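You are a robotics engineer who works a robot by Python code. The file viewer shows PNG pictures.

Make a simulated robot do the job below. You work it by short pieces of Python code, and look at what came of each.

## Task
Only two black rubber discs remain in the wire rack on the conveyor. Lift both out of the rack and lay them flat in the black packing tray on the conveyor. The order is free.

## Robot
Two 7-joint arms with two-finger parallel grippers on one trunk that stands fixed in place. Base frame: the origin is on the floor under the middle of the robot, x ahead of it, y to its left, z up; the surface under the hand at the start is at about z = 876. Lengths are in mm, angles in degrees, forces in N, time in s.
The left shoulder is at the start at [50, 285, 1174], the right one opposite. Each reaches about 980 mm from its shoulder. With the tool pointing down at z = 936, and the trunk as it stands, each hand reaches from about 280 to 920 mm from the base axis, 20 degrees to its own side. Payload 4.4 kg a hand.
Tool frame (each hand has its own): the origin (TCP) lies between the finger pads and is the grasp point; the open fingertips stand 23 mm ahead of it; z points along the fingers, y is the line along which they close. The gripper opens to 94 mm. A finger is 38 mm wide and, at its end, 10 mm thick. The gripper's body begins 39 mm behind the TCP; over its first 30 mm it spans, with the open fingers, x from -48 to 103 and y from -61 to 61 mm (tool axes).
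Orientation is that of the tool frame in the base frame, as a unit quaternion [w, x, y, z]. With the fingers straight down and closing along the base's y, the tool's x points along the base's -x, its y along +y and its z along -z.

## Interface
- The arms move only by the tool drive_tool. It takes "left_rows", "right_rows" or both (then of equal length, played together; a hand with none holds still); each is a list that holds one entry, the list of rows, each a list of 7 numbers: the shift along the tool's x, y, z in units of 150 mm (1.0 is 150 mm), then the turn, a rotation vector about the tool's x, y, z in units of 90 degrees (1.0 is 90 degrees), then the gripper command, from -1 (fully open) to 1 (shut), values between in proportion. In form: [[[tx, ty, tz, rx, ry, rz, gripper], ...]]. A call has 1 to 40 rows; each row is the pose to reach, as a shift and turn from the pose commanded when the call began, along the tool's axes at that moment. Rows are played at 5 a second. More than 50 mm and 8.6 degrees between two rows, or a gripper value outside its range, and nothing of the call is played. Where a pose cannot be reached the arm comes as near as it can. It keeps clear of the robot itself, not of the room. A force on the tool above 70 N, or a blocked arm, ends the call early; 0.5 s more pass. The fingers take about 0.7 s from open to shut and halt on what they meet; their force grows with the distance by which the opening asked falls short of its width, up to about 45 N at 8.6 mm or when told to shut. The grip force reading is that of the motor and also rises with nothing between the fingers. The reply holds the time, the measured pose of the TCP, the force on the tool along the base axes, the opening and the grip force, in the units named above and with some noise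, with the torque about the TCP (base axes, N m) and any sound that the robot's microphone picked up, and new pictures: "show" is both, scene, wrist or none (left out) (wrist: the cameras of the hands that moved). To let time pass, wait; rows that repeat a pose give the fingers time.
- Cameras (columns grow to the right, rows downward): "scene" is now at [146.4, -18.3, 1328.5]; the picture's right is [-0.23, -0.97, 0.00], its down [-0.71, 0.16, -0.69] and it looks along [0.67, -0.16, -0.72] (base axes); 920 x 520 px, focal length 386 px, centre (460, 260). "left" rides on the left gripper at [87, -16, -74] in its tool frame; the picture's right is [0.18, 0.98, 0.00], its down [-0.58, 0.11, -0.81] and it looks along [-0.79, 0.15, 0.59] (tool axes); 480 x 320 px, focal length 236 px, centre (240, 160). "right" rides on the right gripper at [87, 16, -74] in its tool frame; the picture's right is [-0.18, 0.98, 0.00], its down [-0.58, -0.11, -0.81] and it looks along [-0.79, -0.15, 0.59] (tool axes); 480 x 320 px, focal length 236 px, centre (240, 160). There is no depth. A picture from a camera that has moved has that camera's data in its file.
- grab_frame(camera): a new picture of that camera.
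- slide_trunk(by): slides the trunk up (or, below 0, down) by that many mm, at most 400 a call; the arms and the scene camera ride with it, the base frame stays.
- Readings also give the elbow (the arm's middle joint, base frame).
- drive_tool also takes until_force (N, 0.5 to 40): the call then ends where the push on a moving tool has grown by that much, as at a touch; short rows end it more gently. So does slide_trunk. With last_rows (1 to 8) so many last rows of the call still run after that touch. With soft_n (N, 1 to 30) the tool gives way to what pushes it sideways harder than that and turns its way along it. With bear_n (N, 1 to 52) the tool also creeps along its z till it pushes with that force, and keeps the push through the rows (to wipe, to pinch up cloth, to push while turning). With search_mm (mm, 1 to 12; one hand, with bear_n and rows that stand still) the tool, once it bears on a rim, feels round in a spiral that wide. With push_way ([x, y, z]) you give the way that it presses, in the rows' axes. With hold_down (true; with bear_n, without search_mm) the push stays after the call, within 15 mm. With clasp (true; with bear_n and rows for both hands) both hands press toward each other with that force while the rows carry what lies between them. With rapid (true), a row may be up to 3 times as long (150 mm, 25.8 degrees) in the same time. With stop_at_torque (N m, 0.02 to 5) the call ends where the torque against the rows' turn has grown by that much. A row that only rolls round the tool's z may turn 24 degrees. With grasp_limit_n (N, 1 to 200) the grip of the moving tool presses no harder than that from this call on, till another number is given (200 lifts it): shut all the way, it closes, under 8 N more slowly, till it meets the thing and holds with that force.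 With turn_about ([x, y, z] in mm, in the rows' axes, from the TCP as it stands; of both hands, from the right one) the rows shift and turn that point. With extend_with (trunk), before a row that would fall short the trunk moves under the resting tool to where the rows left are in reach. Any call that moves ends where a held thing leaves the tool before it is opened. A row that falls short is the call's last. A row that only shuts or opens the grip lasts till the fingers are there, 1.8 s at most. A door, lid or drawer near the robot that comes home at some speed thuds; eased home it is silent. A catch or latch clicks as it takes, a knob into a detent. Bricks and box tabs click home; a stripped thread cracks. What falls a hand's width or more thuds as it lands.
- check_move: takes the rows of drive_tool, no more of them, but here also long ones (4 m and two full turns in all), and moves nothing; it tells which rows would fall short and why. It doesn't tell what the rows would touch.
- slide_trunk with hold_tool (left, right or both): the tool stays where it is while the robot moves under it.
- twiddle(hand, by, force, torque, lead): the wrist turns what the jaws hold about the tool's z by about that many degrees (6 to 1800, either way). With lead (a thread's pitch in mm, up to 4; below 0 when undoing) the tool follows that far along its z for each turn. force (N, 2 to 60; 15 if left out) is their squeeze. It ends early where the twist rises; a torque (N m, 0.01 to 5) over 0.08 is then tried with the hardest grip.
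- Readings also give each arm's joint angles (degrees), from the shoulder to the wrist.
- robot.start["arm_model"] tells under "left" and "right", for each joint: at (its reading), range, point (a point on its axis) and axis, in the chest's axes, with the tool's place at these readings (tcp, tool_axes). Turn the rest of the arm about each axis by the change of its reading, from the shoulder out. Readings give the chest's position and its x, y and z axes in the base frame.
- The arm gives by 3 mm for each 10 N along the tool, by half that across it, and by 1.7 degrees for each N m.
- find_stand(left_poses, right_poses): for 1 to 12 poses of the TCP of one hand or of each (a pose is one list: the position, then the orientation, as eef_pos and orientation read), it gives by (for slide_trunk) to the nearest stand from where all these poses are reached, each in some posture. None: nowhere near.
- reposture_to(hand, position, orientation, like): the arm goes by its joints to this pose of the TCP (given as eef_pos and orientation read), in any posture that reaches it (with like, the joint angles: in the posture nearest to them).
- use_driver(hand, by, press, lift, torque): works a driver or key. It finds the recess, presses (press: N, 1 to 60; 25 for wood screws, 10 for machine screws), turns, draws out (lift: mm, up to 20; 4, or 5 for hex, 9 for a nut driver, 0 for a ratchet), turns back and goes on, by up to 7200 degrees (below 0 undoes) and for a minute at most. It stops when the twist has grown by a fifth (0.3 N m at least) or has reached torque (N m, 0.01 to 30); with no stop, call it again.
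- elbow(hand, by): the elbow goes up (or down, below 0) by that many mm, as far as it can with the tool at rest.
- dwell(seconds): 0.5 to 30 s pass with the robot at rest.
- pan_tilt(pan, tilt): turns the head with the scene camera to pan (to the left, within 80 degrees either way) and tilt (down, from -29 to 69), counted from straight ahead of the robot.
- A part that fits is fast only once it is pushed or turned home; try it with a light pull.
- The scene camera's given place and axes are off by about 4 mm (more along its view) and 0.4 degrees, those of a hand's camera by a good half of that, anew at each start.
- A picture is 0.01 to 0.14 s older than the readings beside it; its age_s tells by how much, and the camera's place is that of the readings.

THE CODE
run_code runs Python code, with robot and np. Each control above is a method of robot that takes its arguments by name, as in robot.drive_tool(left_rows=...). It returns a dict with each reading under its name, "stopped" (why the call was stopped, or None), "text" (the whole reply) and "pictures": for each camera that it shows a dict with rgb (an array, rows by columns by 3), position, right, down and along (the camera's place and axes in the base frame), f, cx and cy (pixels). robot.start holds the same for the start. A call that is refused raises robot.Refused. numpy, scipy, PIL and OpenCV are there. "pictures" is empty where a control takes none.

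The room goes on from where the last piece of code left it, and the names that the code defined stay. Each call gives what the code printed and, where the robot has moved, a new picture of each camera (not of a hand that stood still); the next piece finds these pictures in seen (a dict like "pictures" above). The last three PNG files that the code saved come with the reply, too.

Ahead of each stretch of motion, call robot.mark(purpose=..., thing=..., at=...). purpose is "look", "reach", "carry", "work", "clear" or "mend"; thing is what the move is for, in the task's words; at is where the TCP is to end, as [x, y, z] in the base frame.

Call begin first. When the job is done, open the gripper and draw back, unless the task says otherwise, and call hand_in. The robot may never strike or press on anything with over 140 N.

Request:
begin()

```text
The code runs in /workdir/runs/start0.
time_s: 0.0
left_eef_pos: [585.6, -12.5, 1080.7]
left_orientation: [0.0, 0.0, 1.0, 0.0]
left_wrist_force: [0.0, 0.2, -0.1]
left_moment: [-0.03, -0.01, 0.0]
left_finger_gap: 94.1
left_grip_force: 0.0
left_joint angles: [91.6, 13.6, -82.8, 88.2, -88.6, 97.7, -105.3]
left_elbow: [463.5, 366.2, 1189.4]
right_eef_pos: [387.1, -443.8, 1121.7]
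right_orientation: [0.0, 0.0, 1.0, 0.0]
right_wrist_force: [-0.8, 0.5, -0.1]
right_moment: [0.01, 0.03, 0.0]
right_finger_gap: 94.2
right_grip_force: 0.1
right_joint angles: [39.5, 77.4, -15.7, 129.0, 98.0, -115.0, 46.8]
right_elbow: [125.1, -695.2, 1113.2]
trunk travel left (down, up): [-254.0, 310.0]
chest position: [-0.7, -0.3, 1173.9]
chest axes: [[1.0, 0.0, 0.0], [0.0, 1.0, 0.0], [0.0, 0.0, 1.0]]
head pan, tilt: [-13.0, 46.4]
at 0 s; pictures: scene, right, left
```

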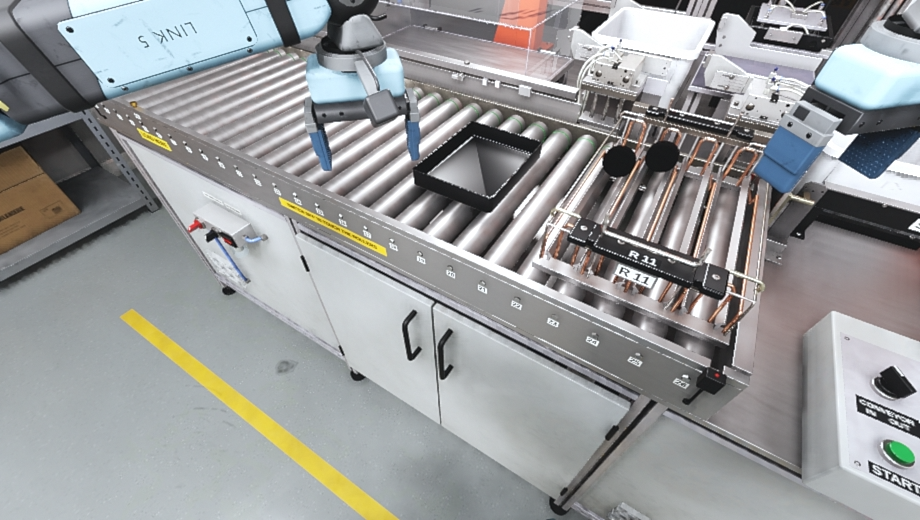

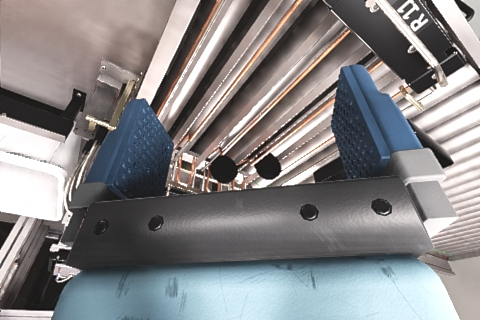

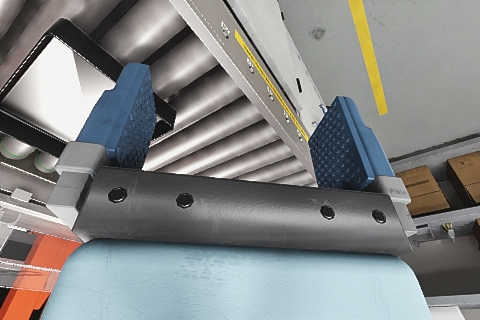

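```python
from PIL import Image
import cv2
S=robot.start
print({k:(v if k not in('pictures','text') else None) for k,v in S.items()})
for c,p in S['pictures'].items():
    print(c,{k:(np.round(v,4) if k!='rgb' else v.shape) for k,v in p.items()})
def crop(p,box,s,name,g=1.0):
    im=p['rgb']
    im=(255*(im/255.)**g).astype(np.uint8)
    Image.fromarray(im).crop(box).resize(((box[2]-box[0])*s,(box[3]-box[1])*s),Image.BICUBIC).save(name)
P0=S['pictures']
crop(P0['scene'],(520,90,790,360),4,'a.png')
crop(P0['scene'],(400,105,560,225),6,'b.png',0.6)
crop(P0['right'],(140,60,360,210),5,'c.png')
```

```text
{'stopped': None, 'text': None, 'time_s': 0.0, 'left_eef_pos': [585.6, -12.5, 1080.7], 'left_orientation': [0.0, 0.0, 1.0, 0.0], 'left_wrist_force': [0.0, 0.2, -0.1], 'left_moment': [-0.03, -0.01, 0.0], 'left_finger_gap': 94.1, 'left_grip_force': 0.0, 'left_joint angles': [91.6, 13.6, -82.8, 88.2, -88.6, 97.7, -105.3], 'left_elbow': [463.5, 366.2, 1189.4], 'right_eef_pos': [387.1, -443.8, 1121.7], 'right_orientation': [0.0, 0.0, 1.0, 0.0], 'right_wrist_force': [-0.8, 0.5, -0.1], 'right_moment': [0.01, 0.03, 0.0], 'right_finger_gap': 94.2, 'right_grip_force': 0.1, 'right_joint angles': [39.5, 77.4, -15.7, 129.0, 98.0, -115.0, 46.8], 'right_elbow': [125.1, -695.2, 1113.2], 'trunk travel left (down, up)': [-254.0, 310.0], 'chest position': [-0.7, -0.3, 1173.9], 'chest axes': [[1.0, 0.0, 0.0], [0.0, 1.0, 0.0], [0.0, 0.0, 1.0]], 'head pan, tilt': [-13.0, 46.4], 'pictures': None, 'arm_model': {'left': {'at': [91.63, 13.63, -82.77, 88.17, -88.64, 97.65, -105.27], 'range': [[-66.0, 170.0], [-23.0, 147.0], [-147.0, 147.0], [2.0, 144.0], [-164.0, 164.0], [-115.0, 115.0], [-172.0, 172.0]], 'point': [[50.0, 209.4, 0.0], [50.0, 285.0, 0.0], [172.4, 314.7, 3.5], [462.6, 364.7, 14.2], [515.3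, 247.6, 31.7], [586.3, -12.4, 68.0], [586.3, -12.4, 13.0]], 'axis': [[0.0, -1.0, 0.0], [-0.0284, 0.0, 0.9996], [-0.9714, -0.2356, -0.0276], [0.0578, -0.1222, -0.9908], [-0.261, 0.9561, -0.1332], [0.9647, 0.2633, -0.0001], [0.0001, 0.0001, 1.0]], 'slides': [False, False, False, False, False, False, False], 'tcp': [586.3, -12.4, -94.0], 'tool_axes': [[-1.0, 0.0001, 0.0001], [0.0001, 1.0, -0.0001], [-0.0001, -0.0001, -1.0]]}, 'right': {'at': [39.52, 77.44, -15.73, 129.01, 98.04, -115.03, 46.8], 'range': [[-66.0, 170.0], [-23.0, 147.0], [-147.0, 147.0], [2.0, 144.0], [-164.0, 164.0], [-115.0, 115.0], [-172.0, 172.0]], 'point': [[50.0, -209.4, 0.0], [50.0, -285.0, 0.0], [67.4, -408.0, -21.1], [126.3, -693.8, -62.3], [219.4, -623.7, -5.6], [388.2, -444.1, 109.4], [388.2, -444.1, 54.4]], 'axis': [[0.0, -1.0, 0.0], [-0.7714, 0.0, -0.6364], [0.1384, -0.9761, -0.1678], [-0.3888, -0.2094, 0.8972], [0.6206, 0.6602, 0.423], [0.7286, -0.6849, 0.0001], [0.0, -0.0001, -1.0]], 'slides': [False, False, False, False, False, False, False], 'tcp': [388.2, -444.1, -52.6], 'tool_axes': [[-1.0, 0.0006, 0.0], [0.0006, 1.0, -0.0001], [0.0, -0.0001, -1.0]]}}}
scene {'position': array([ 146.4,  -18.3, 1328.5]), 'right': array([-0.2252, -0.9743,  0.    ]), 'down': array([-0.7058,  0.1631, -0.6894]), 'along': array([ 0.6717, -0.1552, -0.7244]), 'f': np.float64(385.6), 'cx': np.float64(460.0), 'cy': np.float64(260.0), 'age_s': np.float64(0.045), 'rgb': (520, 920, 3)}
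right {'position': array([ 300. , -427.8, 1195. ]), 'right': array([1.841e-01, 9.829e-01, 8.000e-04]), 'down': array([ 0.581 , -0.1094,  0.8065]), 'along': array([ 0.7928, -0.148 , -0.5912]), 'f': np.float64(235.5), 'cx': np.float64(240.0), 'cy': np.float64(160.0), 'age_s': np.float64(0.018), 'rgb': (320, 480, 3)}
left {'position': array([ 499. ,  -29.3, 1155.3]), 'right': array([-1.829e-01,  9.831e-01,  3.000e-04]), 'down': array([0.5832, 0.1083, 0.8051]), 'along': array([ 0.7915,  0.1474, -0.5931]), 'f': np.float64(235.5), 'cx': np.float64(240.0), 'cy': np.float64(160.0), 'age_s': np.float64(0.048), 'rgb': (320, 480, 3)}
at 0 s; pictures: a.png, b.png, c.png
```

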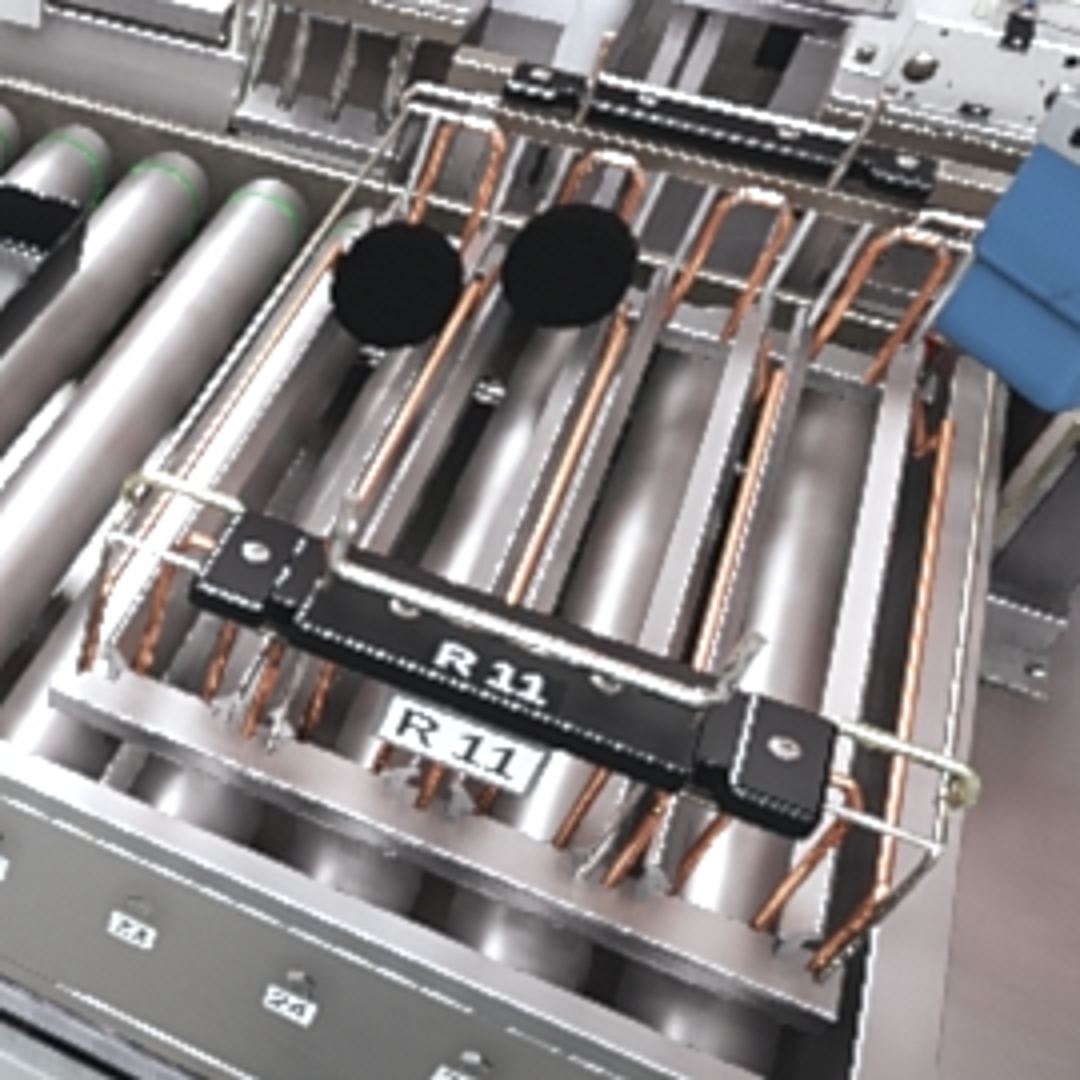

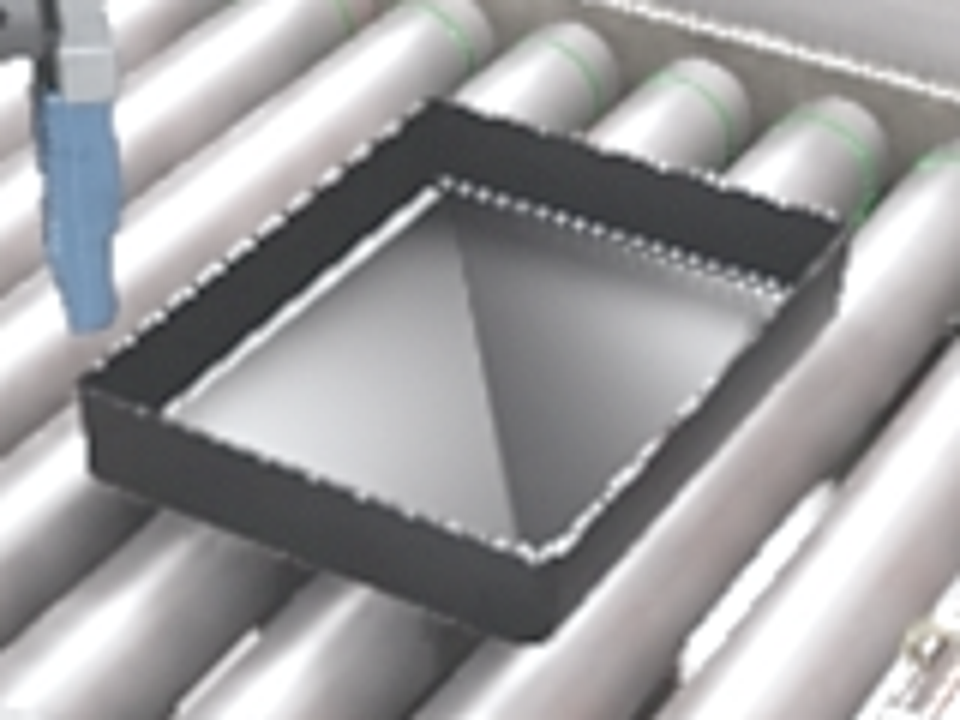

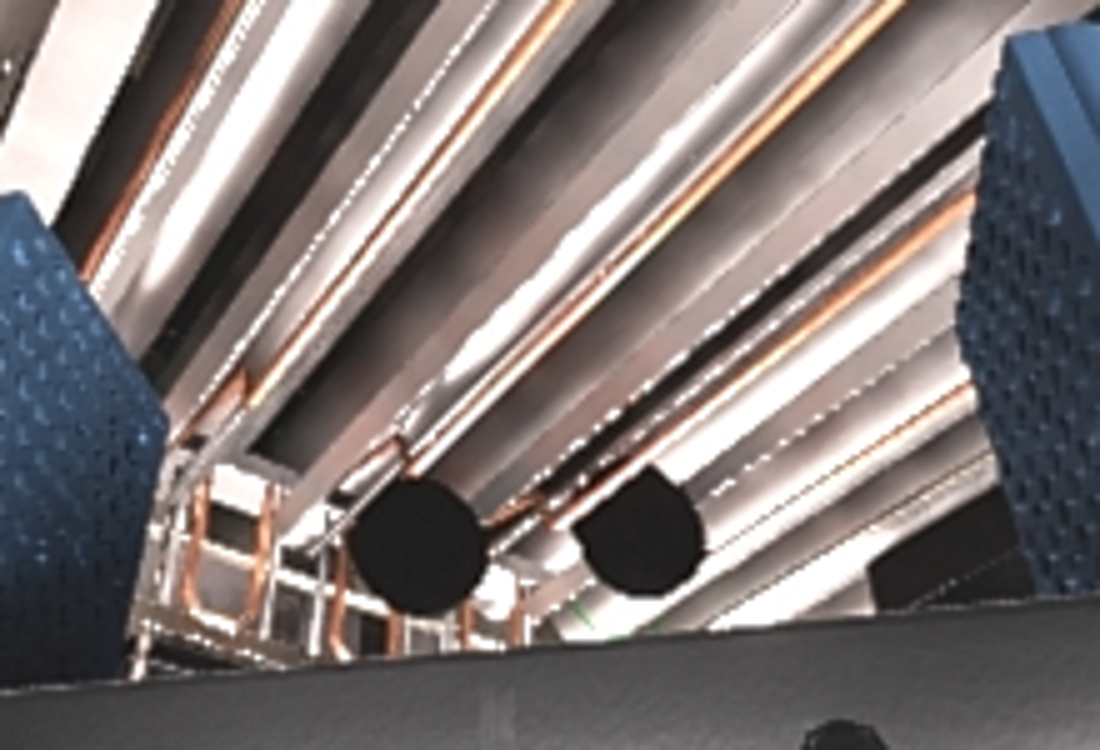

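```python
def ray(p,u,v):
    d=np.array(p['along'])+np.array(p['right'])*(u-p['cx'])/p['f']+np.array(p['down'])*(v-p['cy'])/p['f']
    return np.array(p['position'],float),d/np.linalg.norm(d)
def tri(*obs):
    A=np.zeros((3,3));b=np.zeros(3);R=[]
    for p,u,v in obs:
        o,d=ray(p,u,v);M=np.eye(3)-np.outer(d,d);A+=M;b+=M@o;R.append((o,d))
    x=np.linalg.solve(A,b)
    return x,[round(float(np.linalg.norm(np.cross(x-o,d))),1) for o,d in R]
def onz(p,u,v,z):
    o,d=ray(p,u,v);return o+d*(z-o[2])/d[2]
def proj(p,X):
    X=np.asarray(X,float)-np.array(p['position']);z=X@np.array(p['along'])
    return np.stack([p['cx']+p['f']*(X@np.array(p['right']))/z,p['cy']+p['f']*(X@np.array(p['down']))/z],-1)
np.set_printoptions(precision=1,suppress=True)
sc,rc,lc=P0['scene'],P0['right'],P0['left']
for a,b in [((619.3,161),(268,166)),((662.5,156.3),(223.7,169))]:
    x,e=tri((sc,*a),(rc,*b));print(x,e,np.linalg.norm(x-sc['position']),(x-sc['position'])@sc['along'], (x-rc['position'])@rc['along'])
for u,v in [(80,380),(432,97),(848,222),(540,565)]:
    print(onz(sc,400+u/6,105+v/6,905))
for u,v in [(92,475),(540,645),(445,185),(165,412)]:
    print(onz(sc,400+u/6,105+v/6,876))
crop(lc,(0,0,200,180),5,'a.png',0.6)
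crop(sc,(590,120,700,200),10,'b.png',0.5)
crop(rc,(190,135,300,200),10,'c.png',0.5)
```

```text
[ 683.1 -443.5  936.6] [4.2, 4.2] 788.9264478139246 710.3521001526419 458.78367207633835
[ 680.7 -531.7  935. ] [4.9, 4.9] 838.9665754647011 723.5997718395391 470.8879340495588
[801.3 -75.8 905. ]
[ 963.6 -235.5  905. ]
[ 839.4 -357.   905. ]
[ 673.  -194.9  905. ]
[789.3 -75.5 876. ]
[ 670.8 -196.   876. ]
[ 948.6 -237.6  876. ]
[ 820.1 -105.3  876. ]
at 0 s; pictures: a.png, b.png, c.png
```

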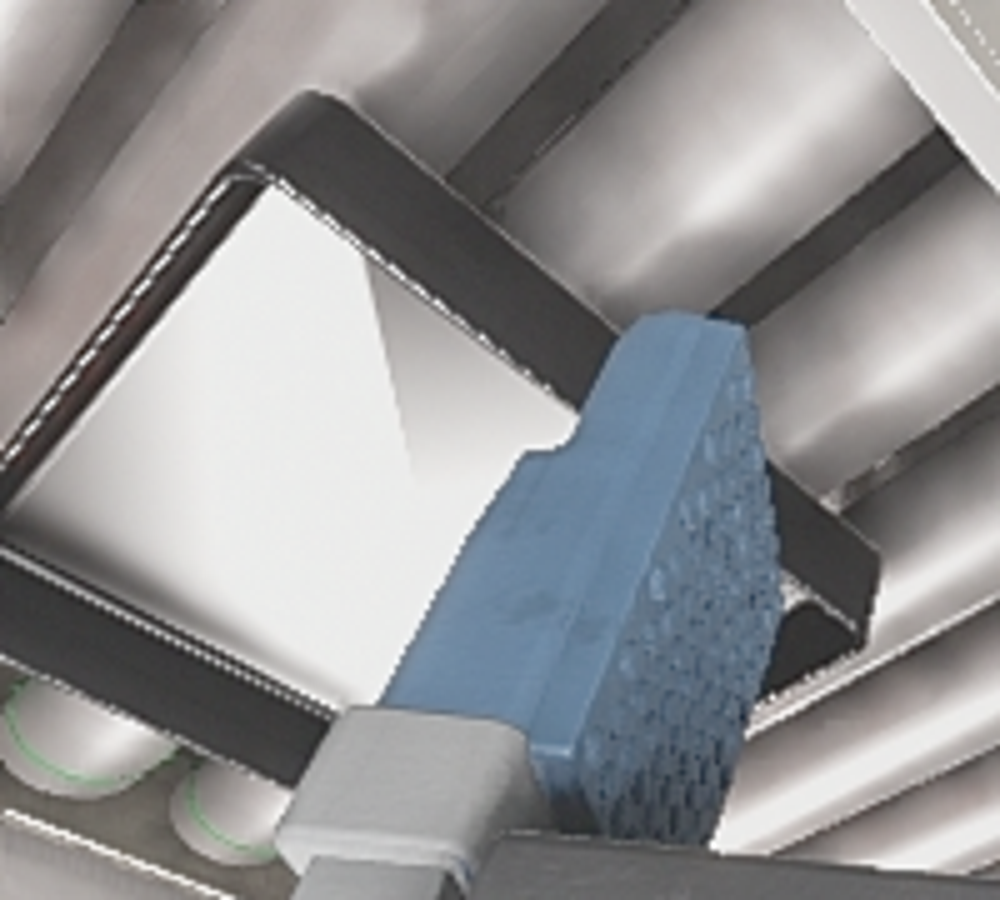

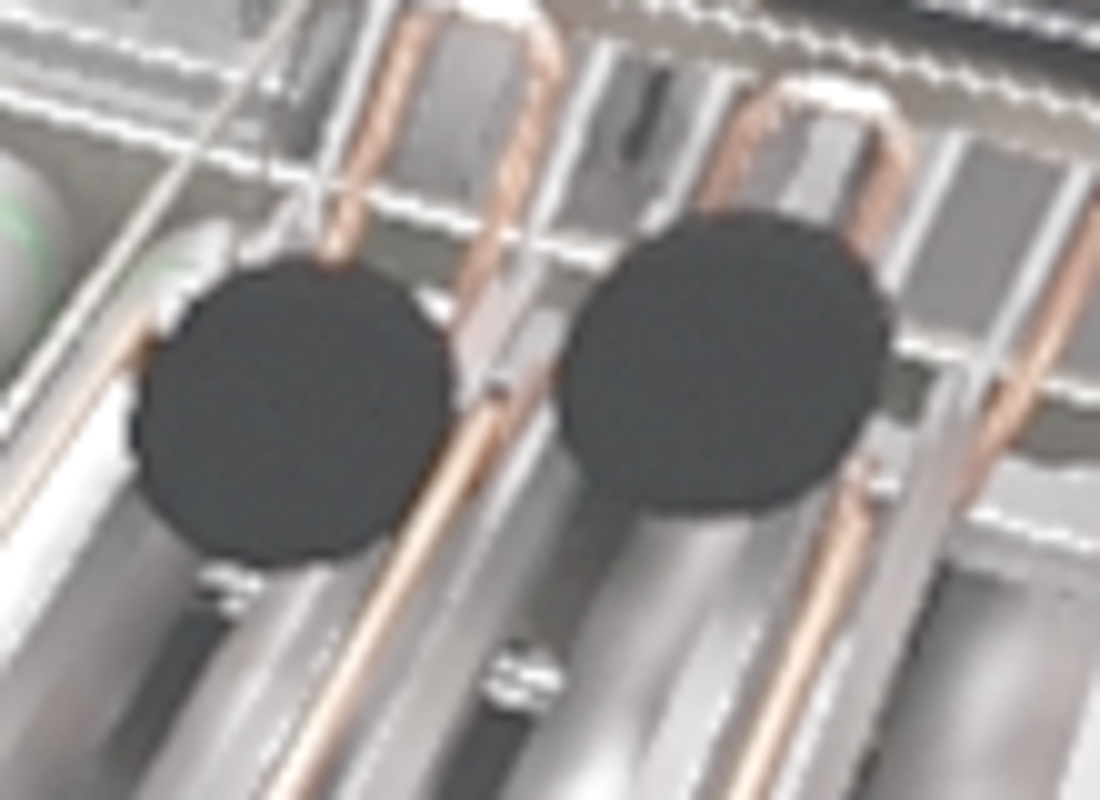

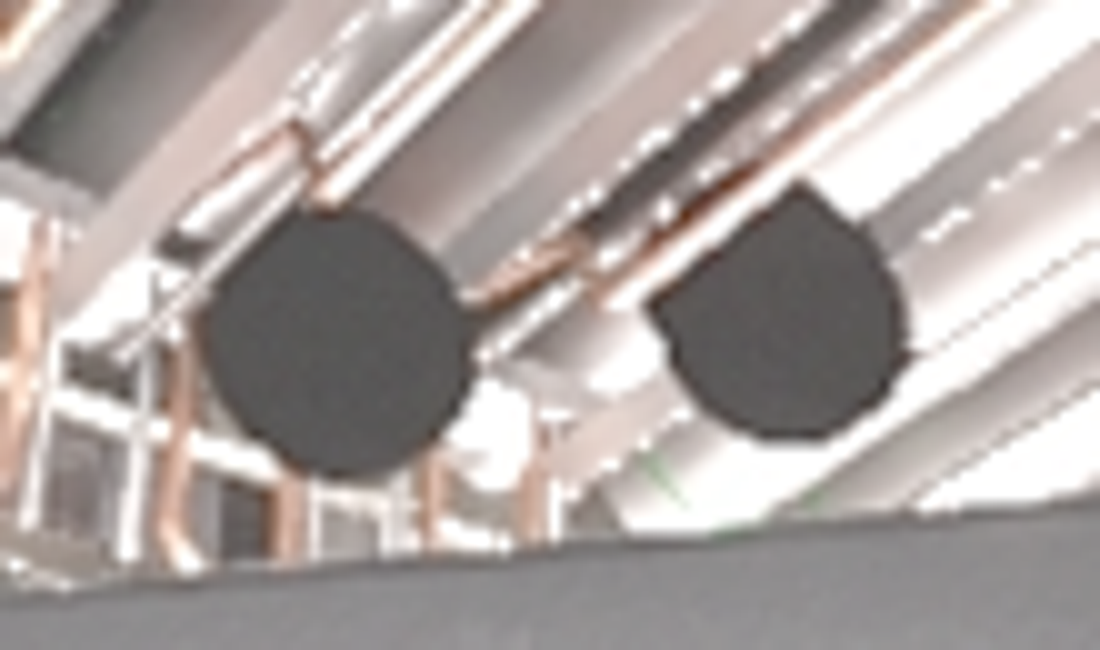

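```python
def avg(cam,n=6):
    ps=[robot.grab_frame(camera=cam) for _ in range(n)]
    ps=[q['pictures'][cam] if 'pictures' in q else q for q in ps]
    p=dict(ps[-1]);p['rgb']=np.mean([q['rgb'].astype(float) for q in ps],0)
    for k in('position','right','down','along'): p[k]=np.mean([q[k] for q in ps],0)
    return p
sc=avg('scene');rc=avg('right');lc=avg('left')
print(sc['position'],rc['position'],lc['position'])
crop(rc,(0,0,480,240),3,'a.png',0.8)
crop(sc,(590,90,790,240),6,'b.png',0.8)
crop(sc,(525,190,780,350),5,'c.png',0.8)
```

```text
[ 146.4  -18.3 1328.5] [ 300.  -427.8 1195. ] [ 499.   -29.3 1155.3]
at 0 s; pictures: a.png, b.png, c.png
```

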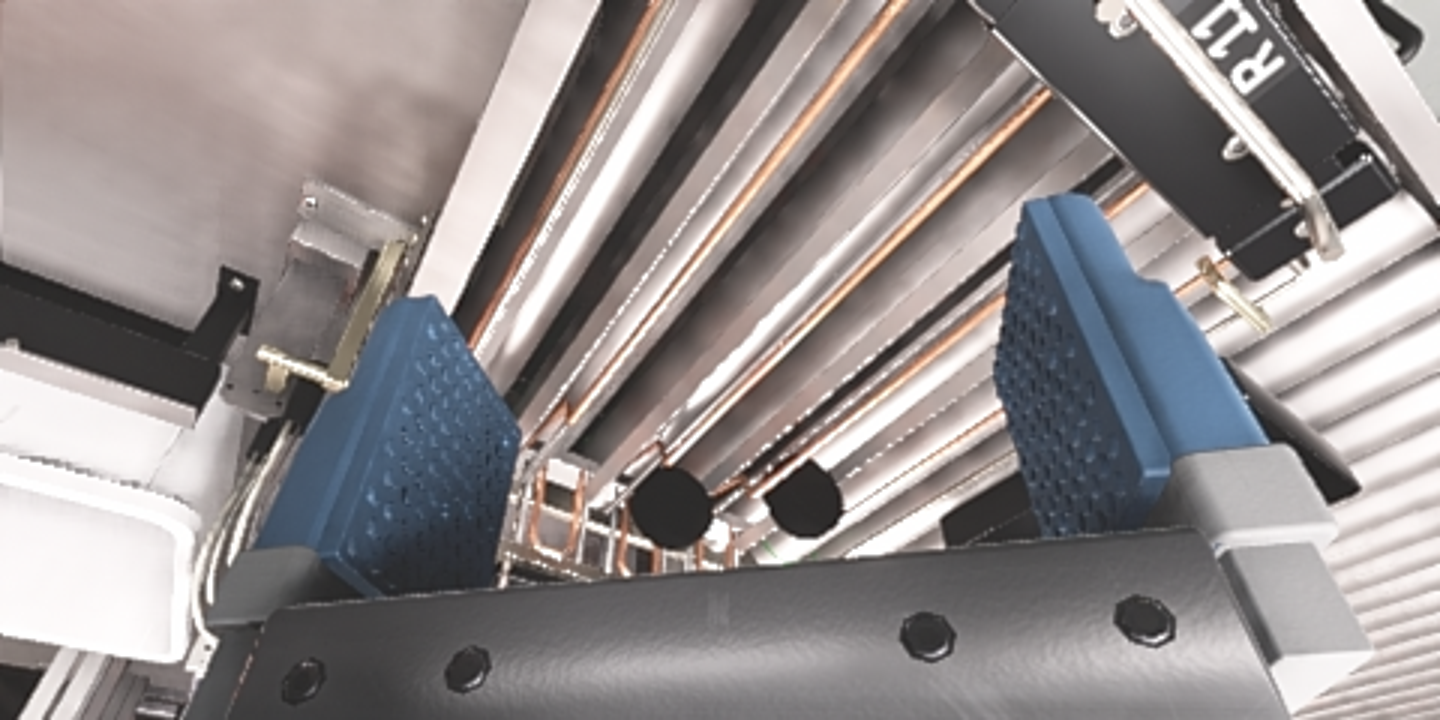

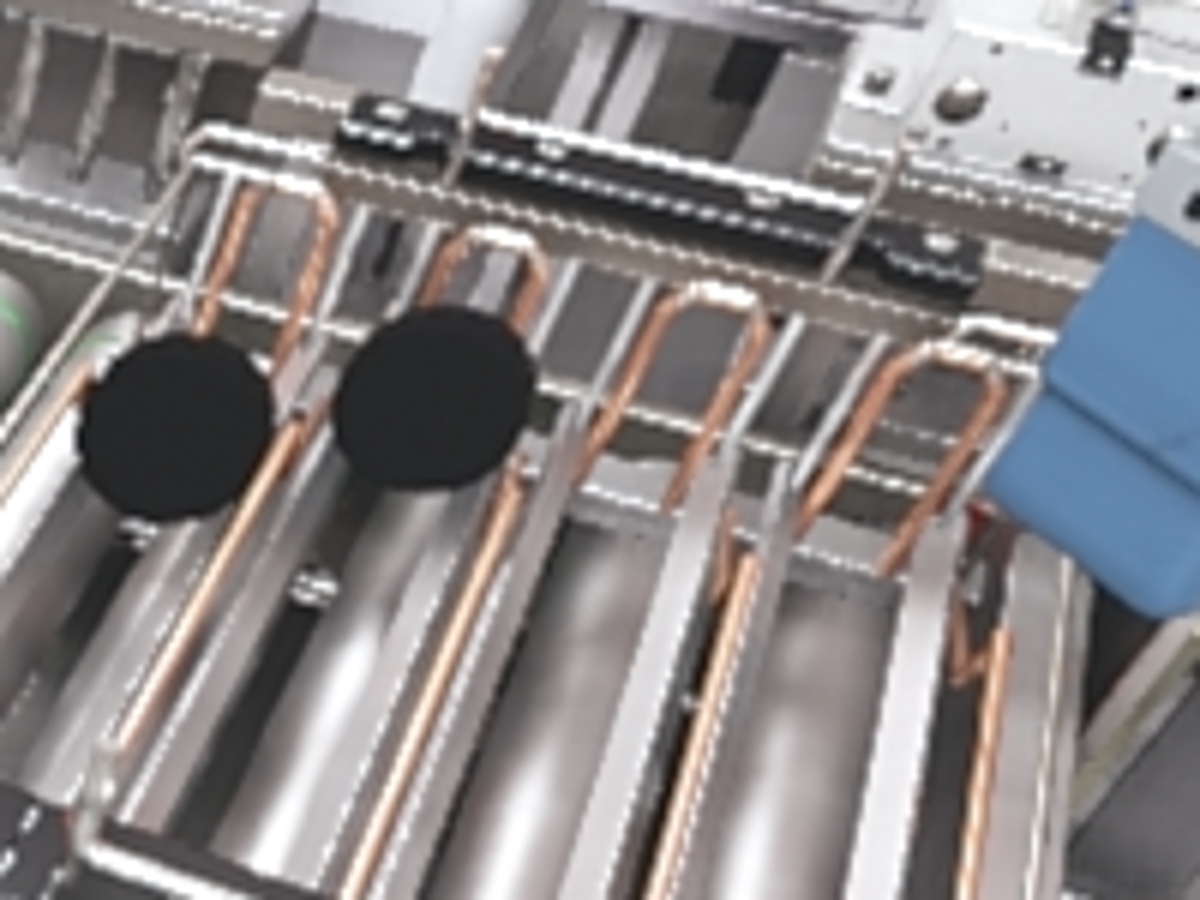

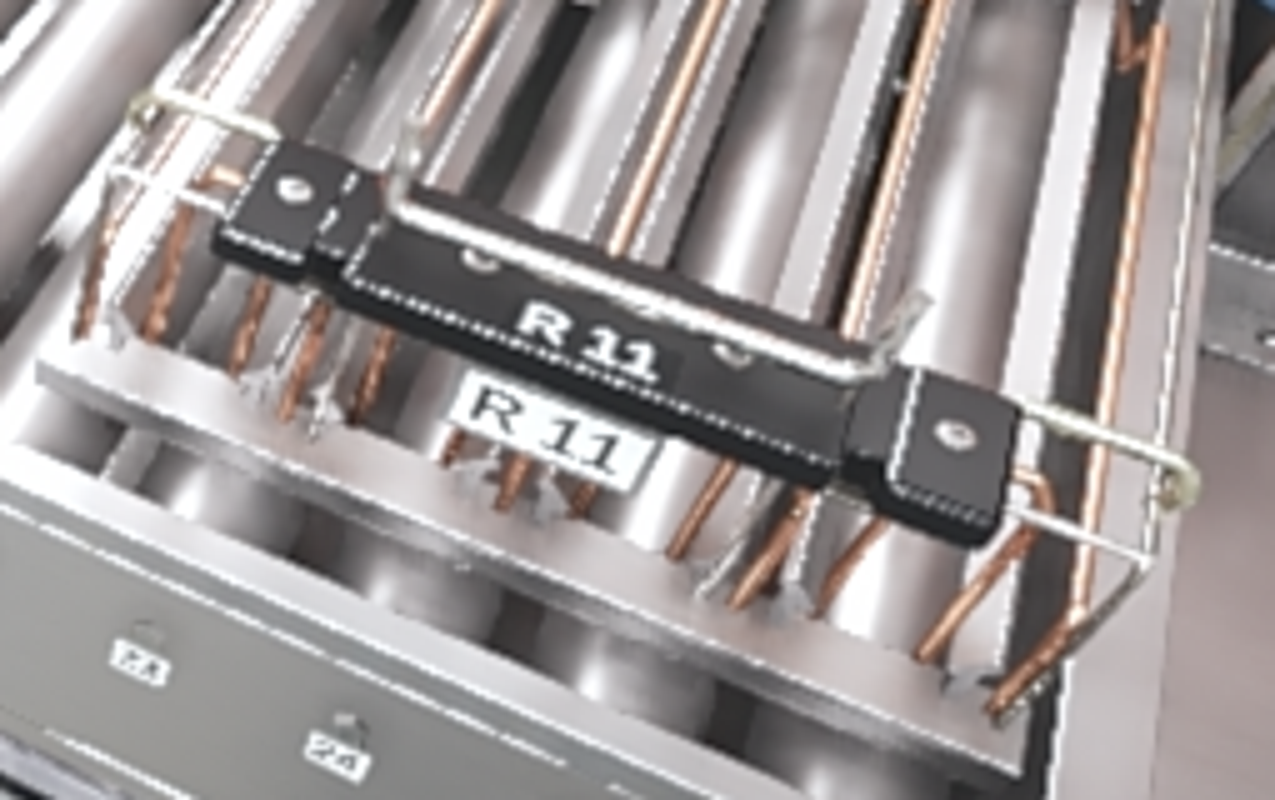

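```python
print('screw1',tri((sc,621,241),(rc,412.3,49.3)))
print('screw2',tri((sc,671.6,260.4),(rc,373.3,8.3)))
print('hook tip',tri((sc,525+412/5,190+125/5),(rc,1330/3,255/3)))
print('U3',tri((sc,709.2,139.2),(rc,186,184)),'U4',tri((sc,747.5,148.7),(rc,186,184)))
print('rod3end',tri((sc,590+748/6,90+555/6),(rc,140+250/5,60+400/5)))
print('rod2end',tri((sc,590+515/6,90+480/6),(rc,140+412/5,60+470/5)))
print('rod1end',tri((sc,590+297/6,90+425/6),(rc,140+550/5,60+525/5)))
print('tray near corner top',tri((sc,400+540/6,105+565/6),(lc,245/5,165/5)))
print('tray near corner bot',tri((sc,400+540/6,105+645/6),(lc,315/5,90/5)))
print('tray left corner top',tri((sc,400+80/6,105+380/6),(lc,865/5,640/5)))
print('tray left corner bot',tri((sc,400+92/6,105+475/6),(lc,880/5,555/5)))
def top(p,z,x0,x1,y0,y1,s=2,g=0.8):
    xs=np.arange(x1,x0,-1/s);ys=np.arange(y1,y0,-1/s)
    X,Y=np.meshgrid(xs,ys,indexing='ij')
    uv=proj(p,np.stack([X,Y,np.full_like(X,z)],-1)).astype(np.float32)
    im=cv2.remap(p['rgb'].astype(np.float32),uv[...,0]-.5,uv[...,1]-.5,cv2.INTER_CUBIC)
    im=(255*(np.clip(im,0,255)/255)**g).astype(np.uint8)
    for x in range(int(np.ceil(x0/100)*100),x1,100):
        for y in range(int(np.ceil(y0/100)*100),y1,100):
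            c=(int((y1-y)*s),int((x1-x)*s));cv2.drawMarker(im,c,(0,200,0),0,10);cv2.putText(im,f'{x},{y}',c,0,0.4,(255,0,0))
    return im
Image.fromarray(top(sc,930,300,1000,-800,0,1.5)).save('a.png')
Image.fromarray(top(rc,930,300,1000,-800,0,1.5)).save('b.png')
```

```text
screw1 (array([ 441.3, -295.4,  991.3]), [3.2, 3.2])
screw2 (array([ 398.6, -338.9,  990.8]), [2.2, 2.2])
hook tip (array([ 459.6, -276.4, 1022.7]), [2.8, 2.8])
U3 (array([ 664.7, -600.2,  970.7]), [4.3, 4.3]) U4 (array([ 551. , -547.4, 1032.7]), [3.8, 3.8])
rod3end (array([ 578.2, -563. ,  941.3]), [5.0, 5.0])
rod2end (array([ 625.3, -519.9,  941.6]), [5.5, 5.5])
rod1end (array([ 671.6, -477.2,  938.6]), [4.9, 4.9])
tray near corner top (array([ 632.5, -180.8,  936.8]), [0.8, 0.8])
tray near corner bot (array([ 632.4, -181.9,  907.8]), [1.7, 1.7])
tray left corner top (array([698.4, -67.2, 971.8]), [0.5, 0.5])
tray left corner bot (array([708.5, -69.5, 933.4]), [1.3, 1.3])
at 0 s; pictures: a.png, b.png
```

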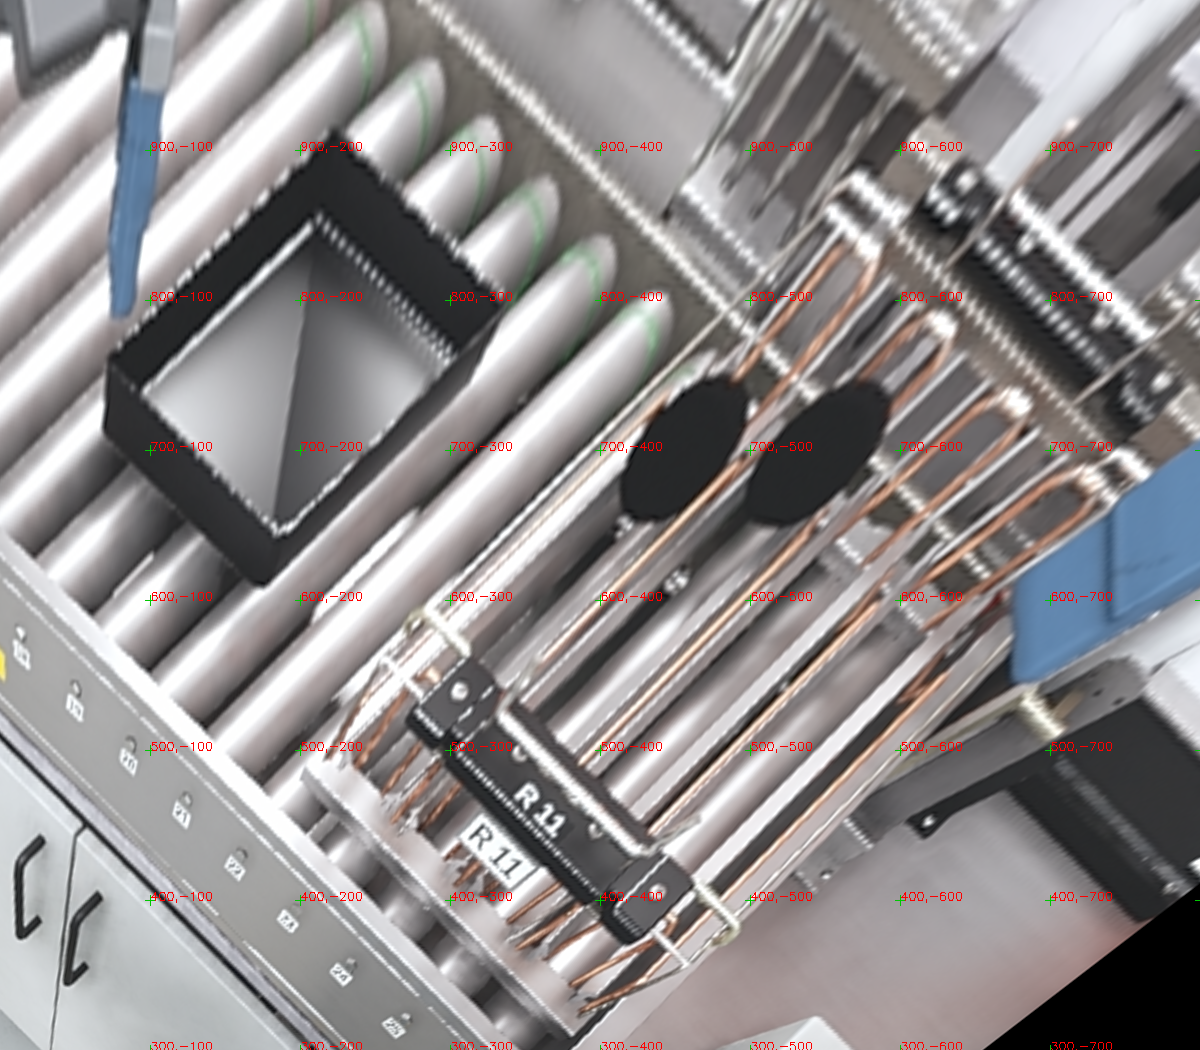

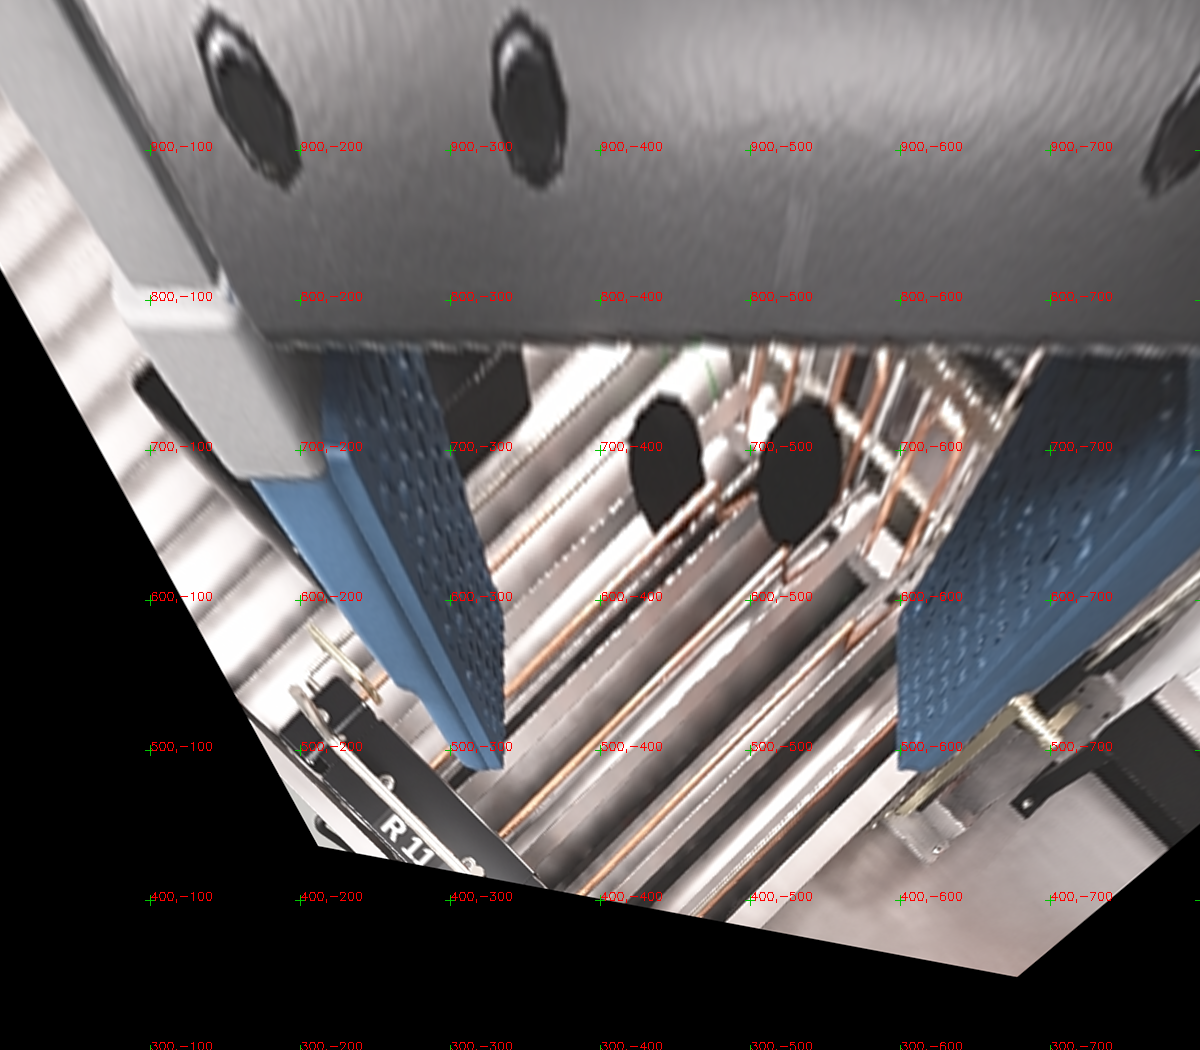

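```python
A_=np.array([1,-1,0])/2**.5;B_=np.array([1,1,0])/2**.5;Z_=np.array([0,0,1.])
M=np.stack([A_,B_,Z_])
ab=lambda x:M@np.asarray(x,float)
W=lambda a,b,z:M.T@np.array([a,b,z],float)
for n,o in [('tray right bot',[(sc,400+835/6,105+310/6),(rc,314,173)]),('tray left top',[(sc,400+80/6,105+380/6),(rc,453.5,163.5)])]:
    x,e=tri(*o);print(n,x,ab(x),e)
from scipy.ndimage import map_coordinates
from scipy.optimize import least_squares
def outline(p,c,rmax,n=48,thr=None):
    g=p['rgb'].astype(float).mean(2);out=[]
    g0=map_coordinates(g,[[c[1]-.5],[c[0]-.5]],order=1)[0]
    for t in np.linspace(0,2*np.pi,n,endpoint=False):
        r=np.arange(0,rmax,0.1);u=c[0]+r*np.cos(t);v=c[1]+r*np.sin(t)
        s=map_coordinates(g,[v-.5,u-.5],order=1)
        i=np.argmax(s>g0+25)
        if i==0: continue
        hi=s[i:i+15].max();j=np.argmax(s>(g0+hi)/2)
        out.append((u[j],v[j]))
    return np.array(out)
oA=outline(sc,(619.3,161),22);oB=outline(sc,(662.5,156.3),22);rA=outline(rc,(268,166),18);rB=outline(rc,(223.7,169),18)
def cyl(c,R,T,lean=0,yaw=0):
    n=np.array([np.cos(lean)*np.cos(yaw),np.cos(lean)*np.sin(yaw),-np.sin(lean)])
    e1=np.array([-np.sin(yaw),np.cos(yaw),0]);e2=np.cross(n,e1)
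    t=np.linspace(0,2*np.pi,72,endpoint=False)[:,None]
    ring=R*(np.cos(t)*e1+np.sin(t)*e2)
    return (np.vstack([c+ring+n*T/2,c+ring-n*T/2]))@M
from scipy.spatial import ConvexHull
def sdist(p,X,pts):
    h=ConvexHull(proj(p,X));return (pts@h.equations[:,:2].T+h.equations[:,2]).max(1)
for nm,o1,o2,c0 in [('A',oA,rA,(797,169,936)),('B',oB,rB,(857,105,935))]:
  for freelean in (0,1):
    def f(q):
        X=cyl(q[:3],q[3],q[4],q[5]*freelean)
        X2=cyl(q[:3]+np.array([0,0,q[6]]),q[3],q[4],q[5]*freelean)
        return np.r_[sdist(sc,X2,o1),sdist(rc,X,o2),q[5]*0.01]
    r=least_squares(f,[*c0,27,10,0,0],loss='cauchy',f_scale=0.3)
    print(nm,r.x,np.degrees(r.x[5]),r.cost)
```

```text
tray right bot [ 802.2 -340.3  889. ] [807.9 326.6 889. ] [4.2, 4.2]
tray left top [766.6 -72.7 921.8] [593.5 490.6 921.8] [4.7, 4.7]
A [798.8 170.8 929.   27.7  17.2   0.    9.3] 1.7655625192200634e-31 4.851776281563453
A [798.7 170.9 928.9  27.8  16.    0.    9.5] 2.6867038850268474 4.814980069958615
B [860.8 107.6 927.1  27.6  19.1   0.    9.7] 0.0 2.3254974726331636
B [860.7 107.6 927.2  27.7  18.6   0.    9.7] 1.1040481775971498 2.3147817685528604
at 0 s; pictures: none, as the robot has not moved
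```

```python
def onb(p,u,v,b):
    o,d=ray(p,u,v);o=ab(o);d=ab(d);return o+d*(b-o[1])/d[1]
def ona(p,u,v,a):
    o,d=ray(p,u,v);o=ab(o);d=ab(d);return o+d*(a-o[0])/d[0]
sc2=dict(sc);sc2['position']=sc['position']-np.array([0,0,8.5])
for n,o in [('screw1',[(621,241),(412.3,49.3)]),('screw2',[(671.6,260.4),(373.3,8.3)]),('hook',[(525+412/5,190+125/5),(1330/3,255/3)]),('hookbend',[(525+398/5,190+208/5),(1305/3,195/3)]),('U3',[(709.2,139.2),(186,184)]),('rod3',[(590+748/6,90+555/6),(190,140)]),('rod2',[(590+515/6,90+480/6),(222.4,154)]),('rod1',[(590+297/6,90+425/6),(250,165)]),('gold',[(525+145/5,190+100/5),(1268/3,327/3)]),('barcorner',[(525+280/5,190+138/5),(1210/3,240/3)])]:
    x,e=tri((sc2,*o[0]),(rc,*o[1]));print(n,ab(x),e)
for n,(u,v),z in [('far screw1',(682,115),988),('far screw2',(717.5,122.8),988),('far hook1',(590+492/6,90+55/6),1020),('far hook2',(590+910/6,90+140/6),1020),('side wire far',(590+190/6,90+160/6),975),('side wire near',(525+112/5,190+168/5),975),('U1',(590+290/6,90+183/6),966),('U2',(590+500/6,90+238/6),966),('U4',(747.5,148.7),966),('blockscrew far1',(590+390/6,90+108/6),995),('blockscrew far2',(590+938/6,90+243/6),995),('blockscrew near1',(525+293/5,190+188/5),995),('blockscrew near2',(525+955/5,190+435/5),995)]:
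    print(n,ab(onz(sc2,u,v,z)))
for u,v in [(80,380),(432,97),(848,222),(540,565)]:
    print(ab(onz(sc2,400+u/6,105+v/6,910)))
crop(sc,(610,90,770,160),8,'a.png',0.8)
crop(rc,(155,140,255,205),12,'b.png',0.8)
crop(sc,(280,0,440,180),6,'c.png',0.8)
```

```text
screw1 [519.8 104.7 986.3] [0.6, 0.6]
screw2 [520.6  43.9 984.8] [0.2, 0.2]
hook [ 519.1  130.9 1018.3] [0.2, 0.2]
hookbend [514.6 127.  996.6] [0.3, 0.3]
U3 [898.9  46.5 964. ] [0.6, 0.6]
rod3 [813.4  11.8 932.1] [2.0, 2.0]
rod2 [813.6  76.  934.4] [2.2, 2.2]
rod1 [814.4 138.8 932.6] [1.4, 1.4]
gold [549.4 204.4 974.1] [0.5, 0.5]
barcorner [547.4 160.3 969.3] [9.0, 9.0]
far screw1 [916.3 105.7 988. ]
far screw2 [918.2  45.8 988. ]
far hook1 [ 894.   131.1 1020. ]
far hook2 [ 898.8   20.2 1020. ]
side wire far [879.3 202.8 975. ]
side wire near [515.6 200.  975. ]
U1 [900.5 173.9 966. ]
U2 [898.4 109.1 966. ]
U4 [896.  -14.8 966. ]
blockscrew far1 [902.5 153.5 995. ]
blockscrew far2 [897.4   1.1 995. ]
blockscrew near1 [509.6 151.8 995. ]
blockscrew near2 [508.   -1.9 995. ]
[604.1 499.5 910. ]
[824.6 501.3 910. ]
[822.7 333.1 910. ]
[597.9 330.2 910. ]
at 0 s; pictures: a.png, b.png, c.png
```

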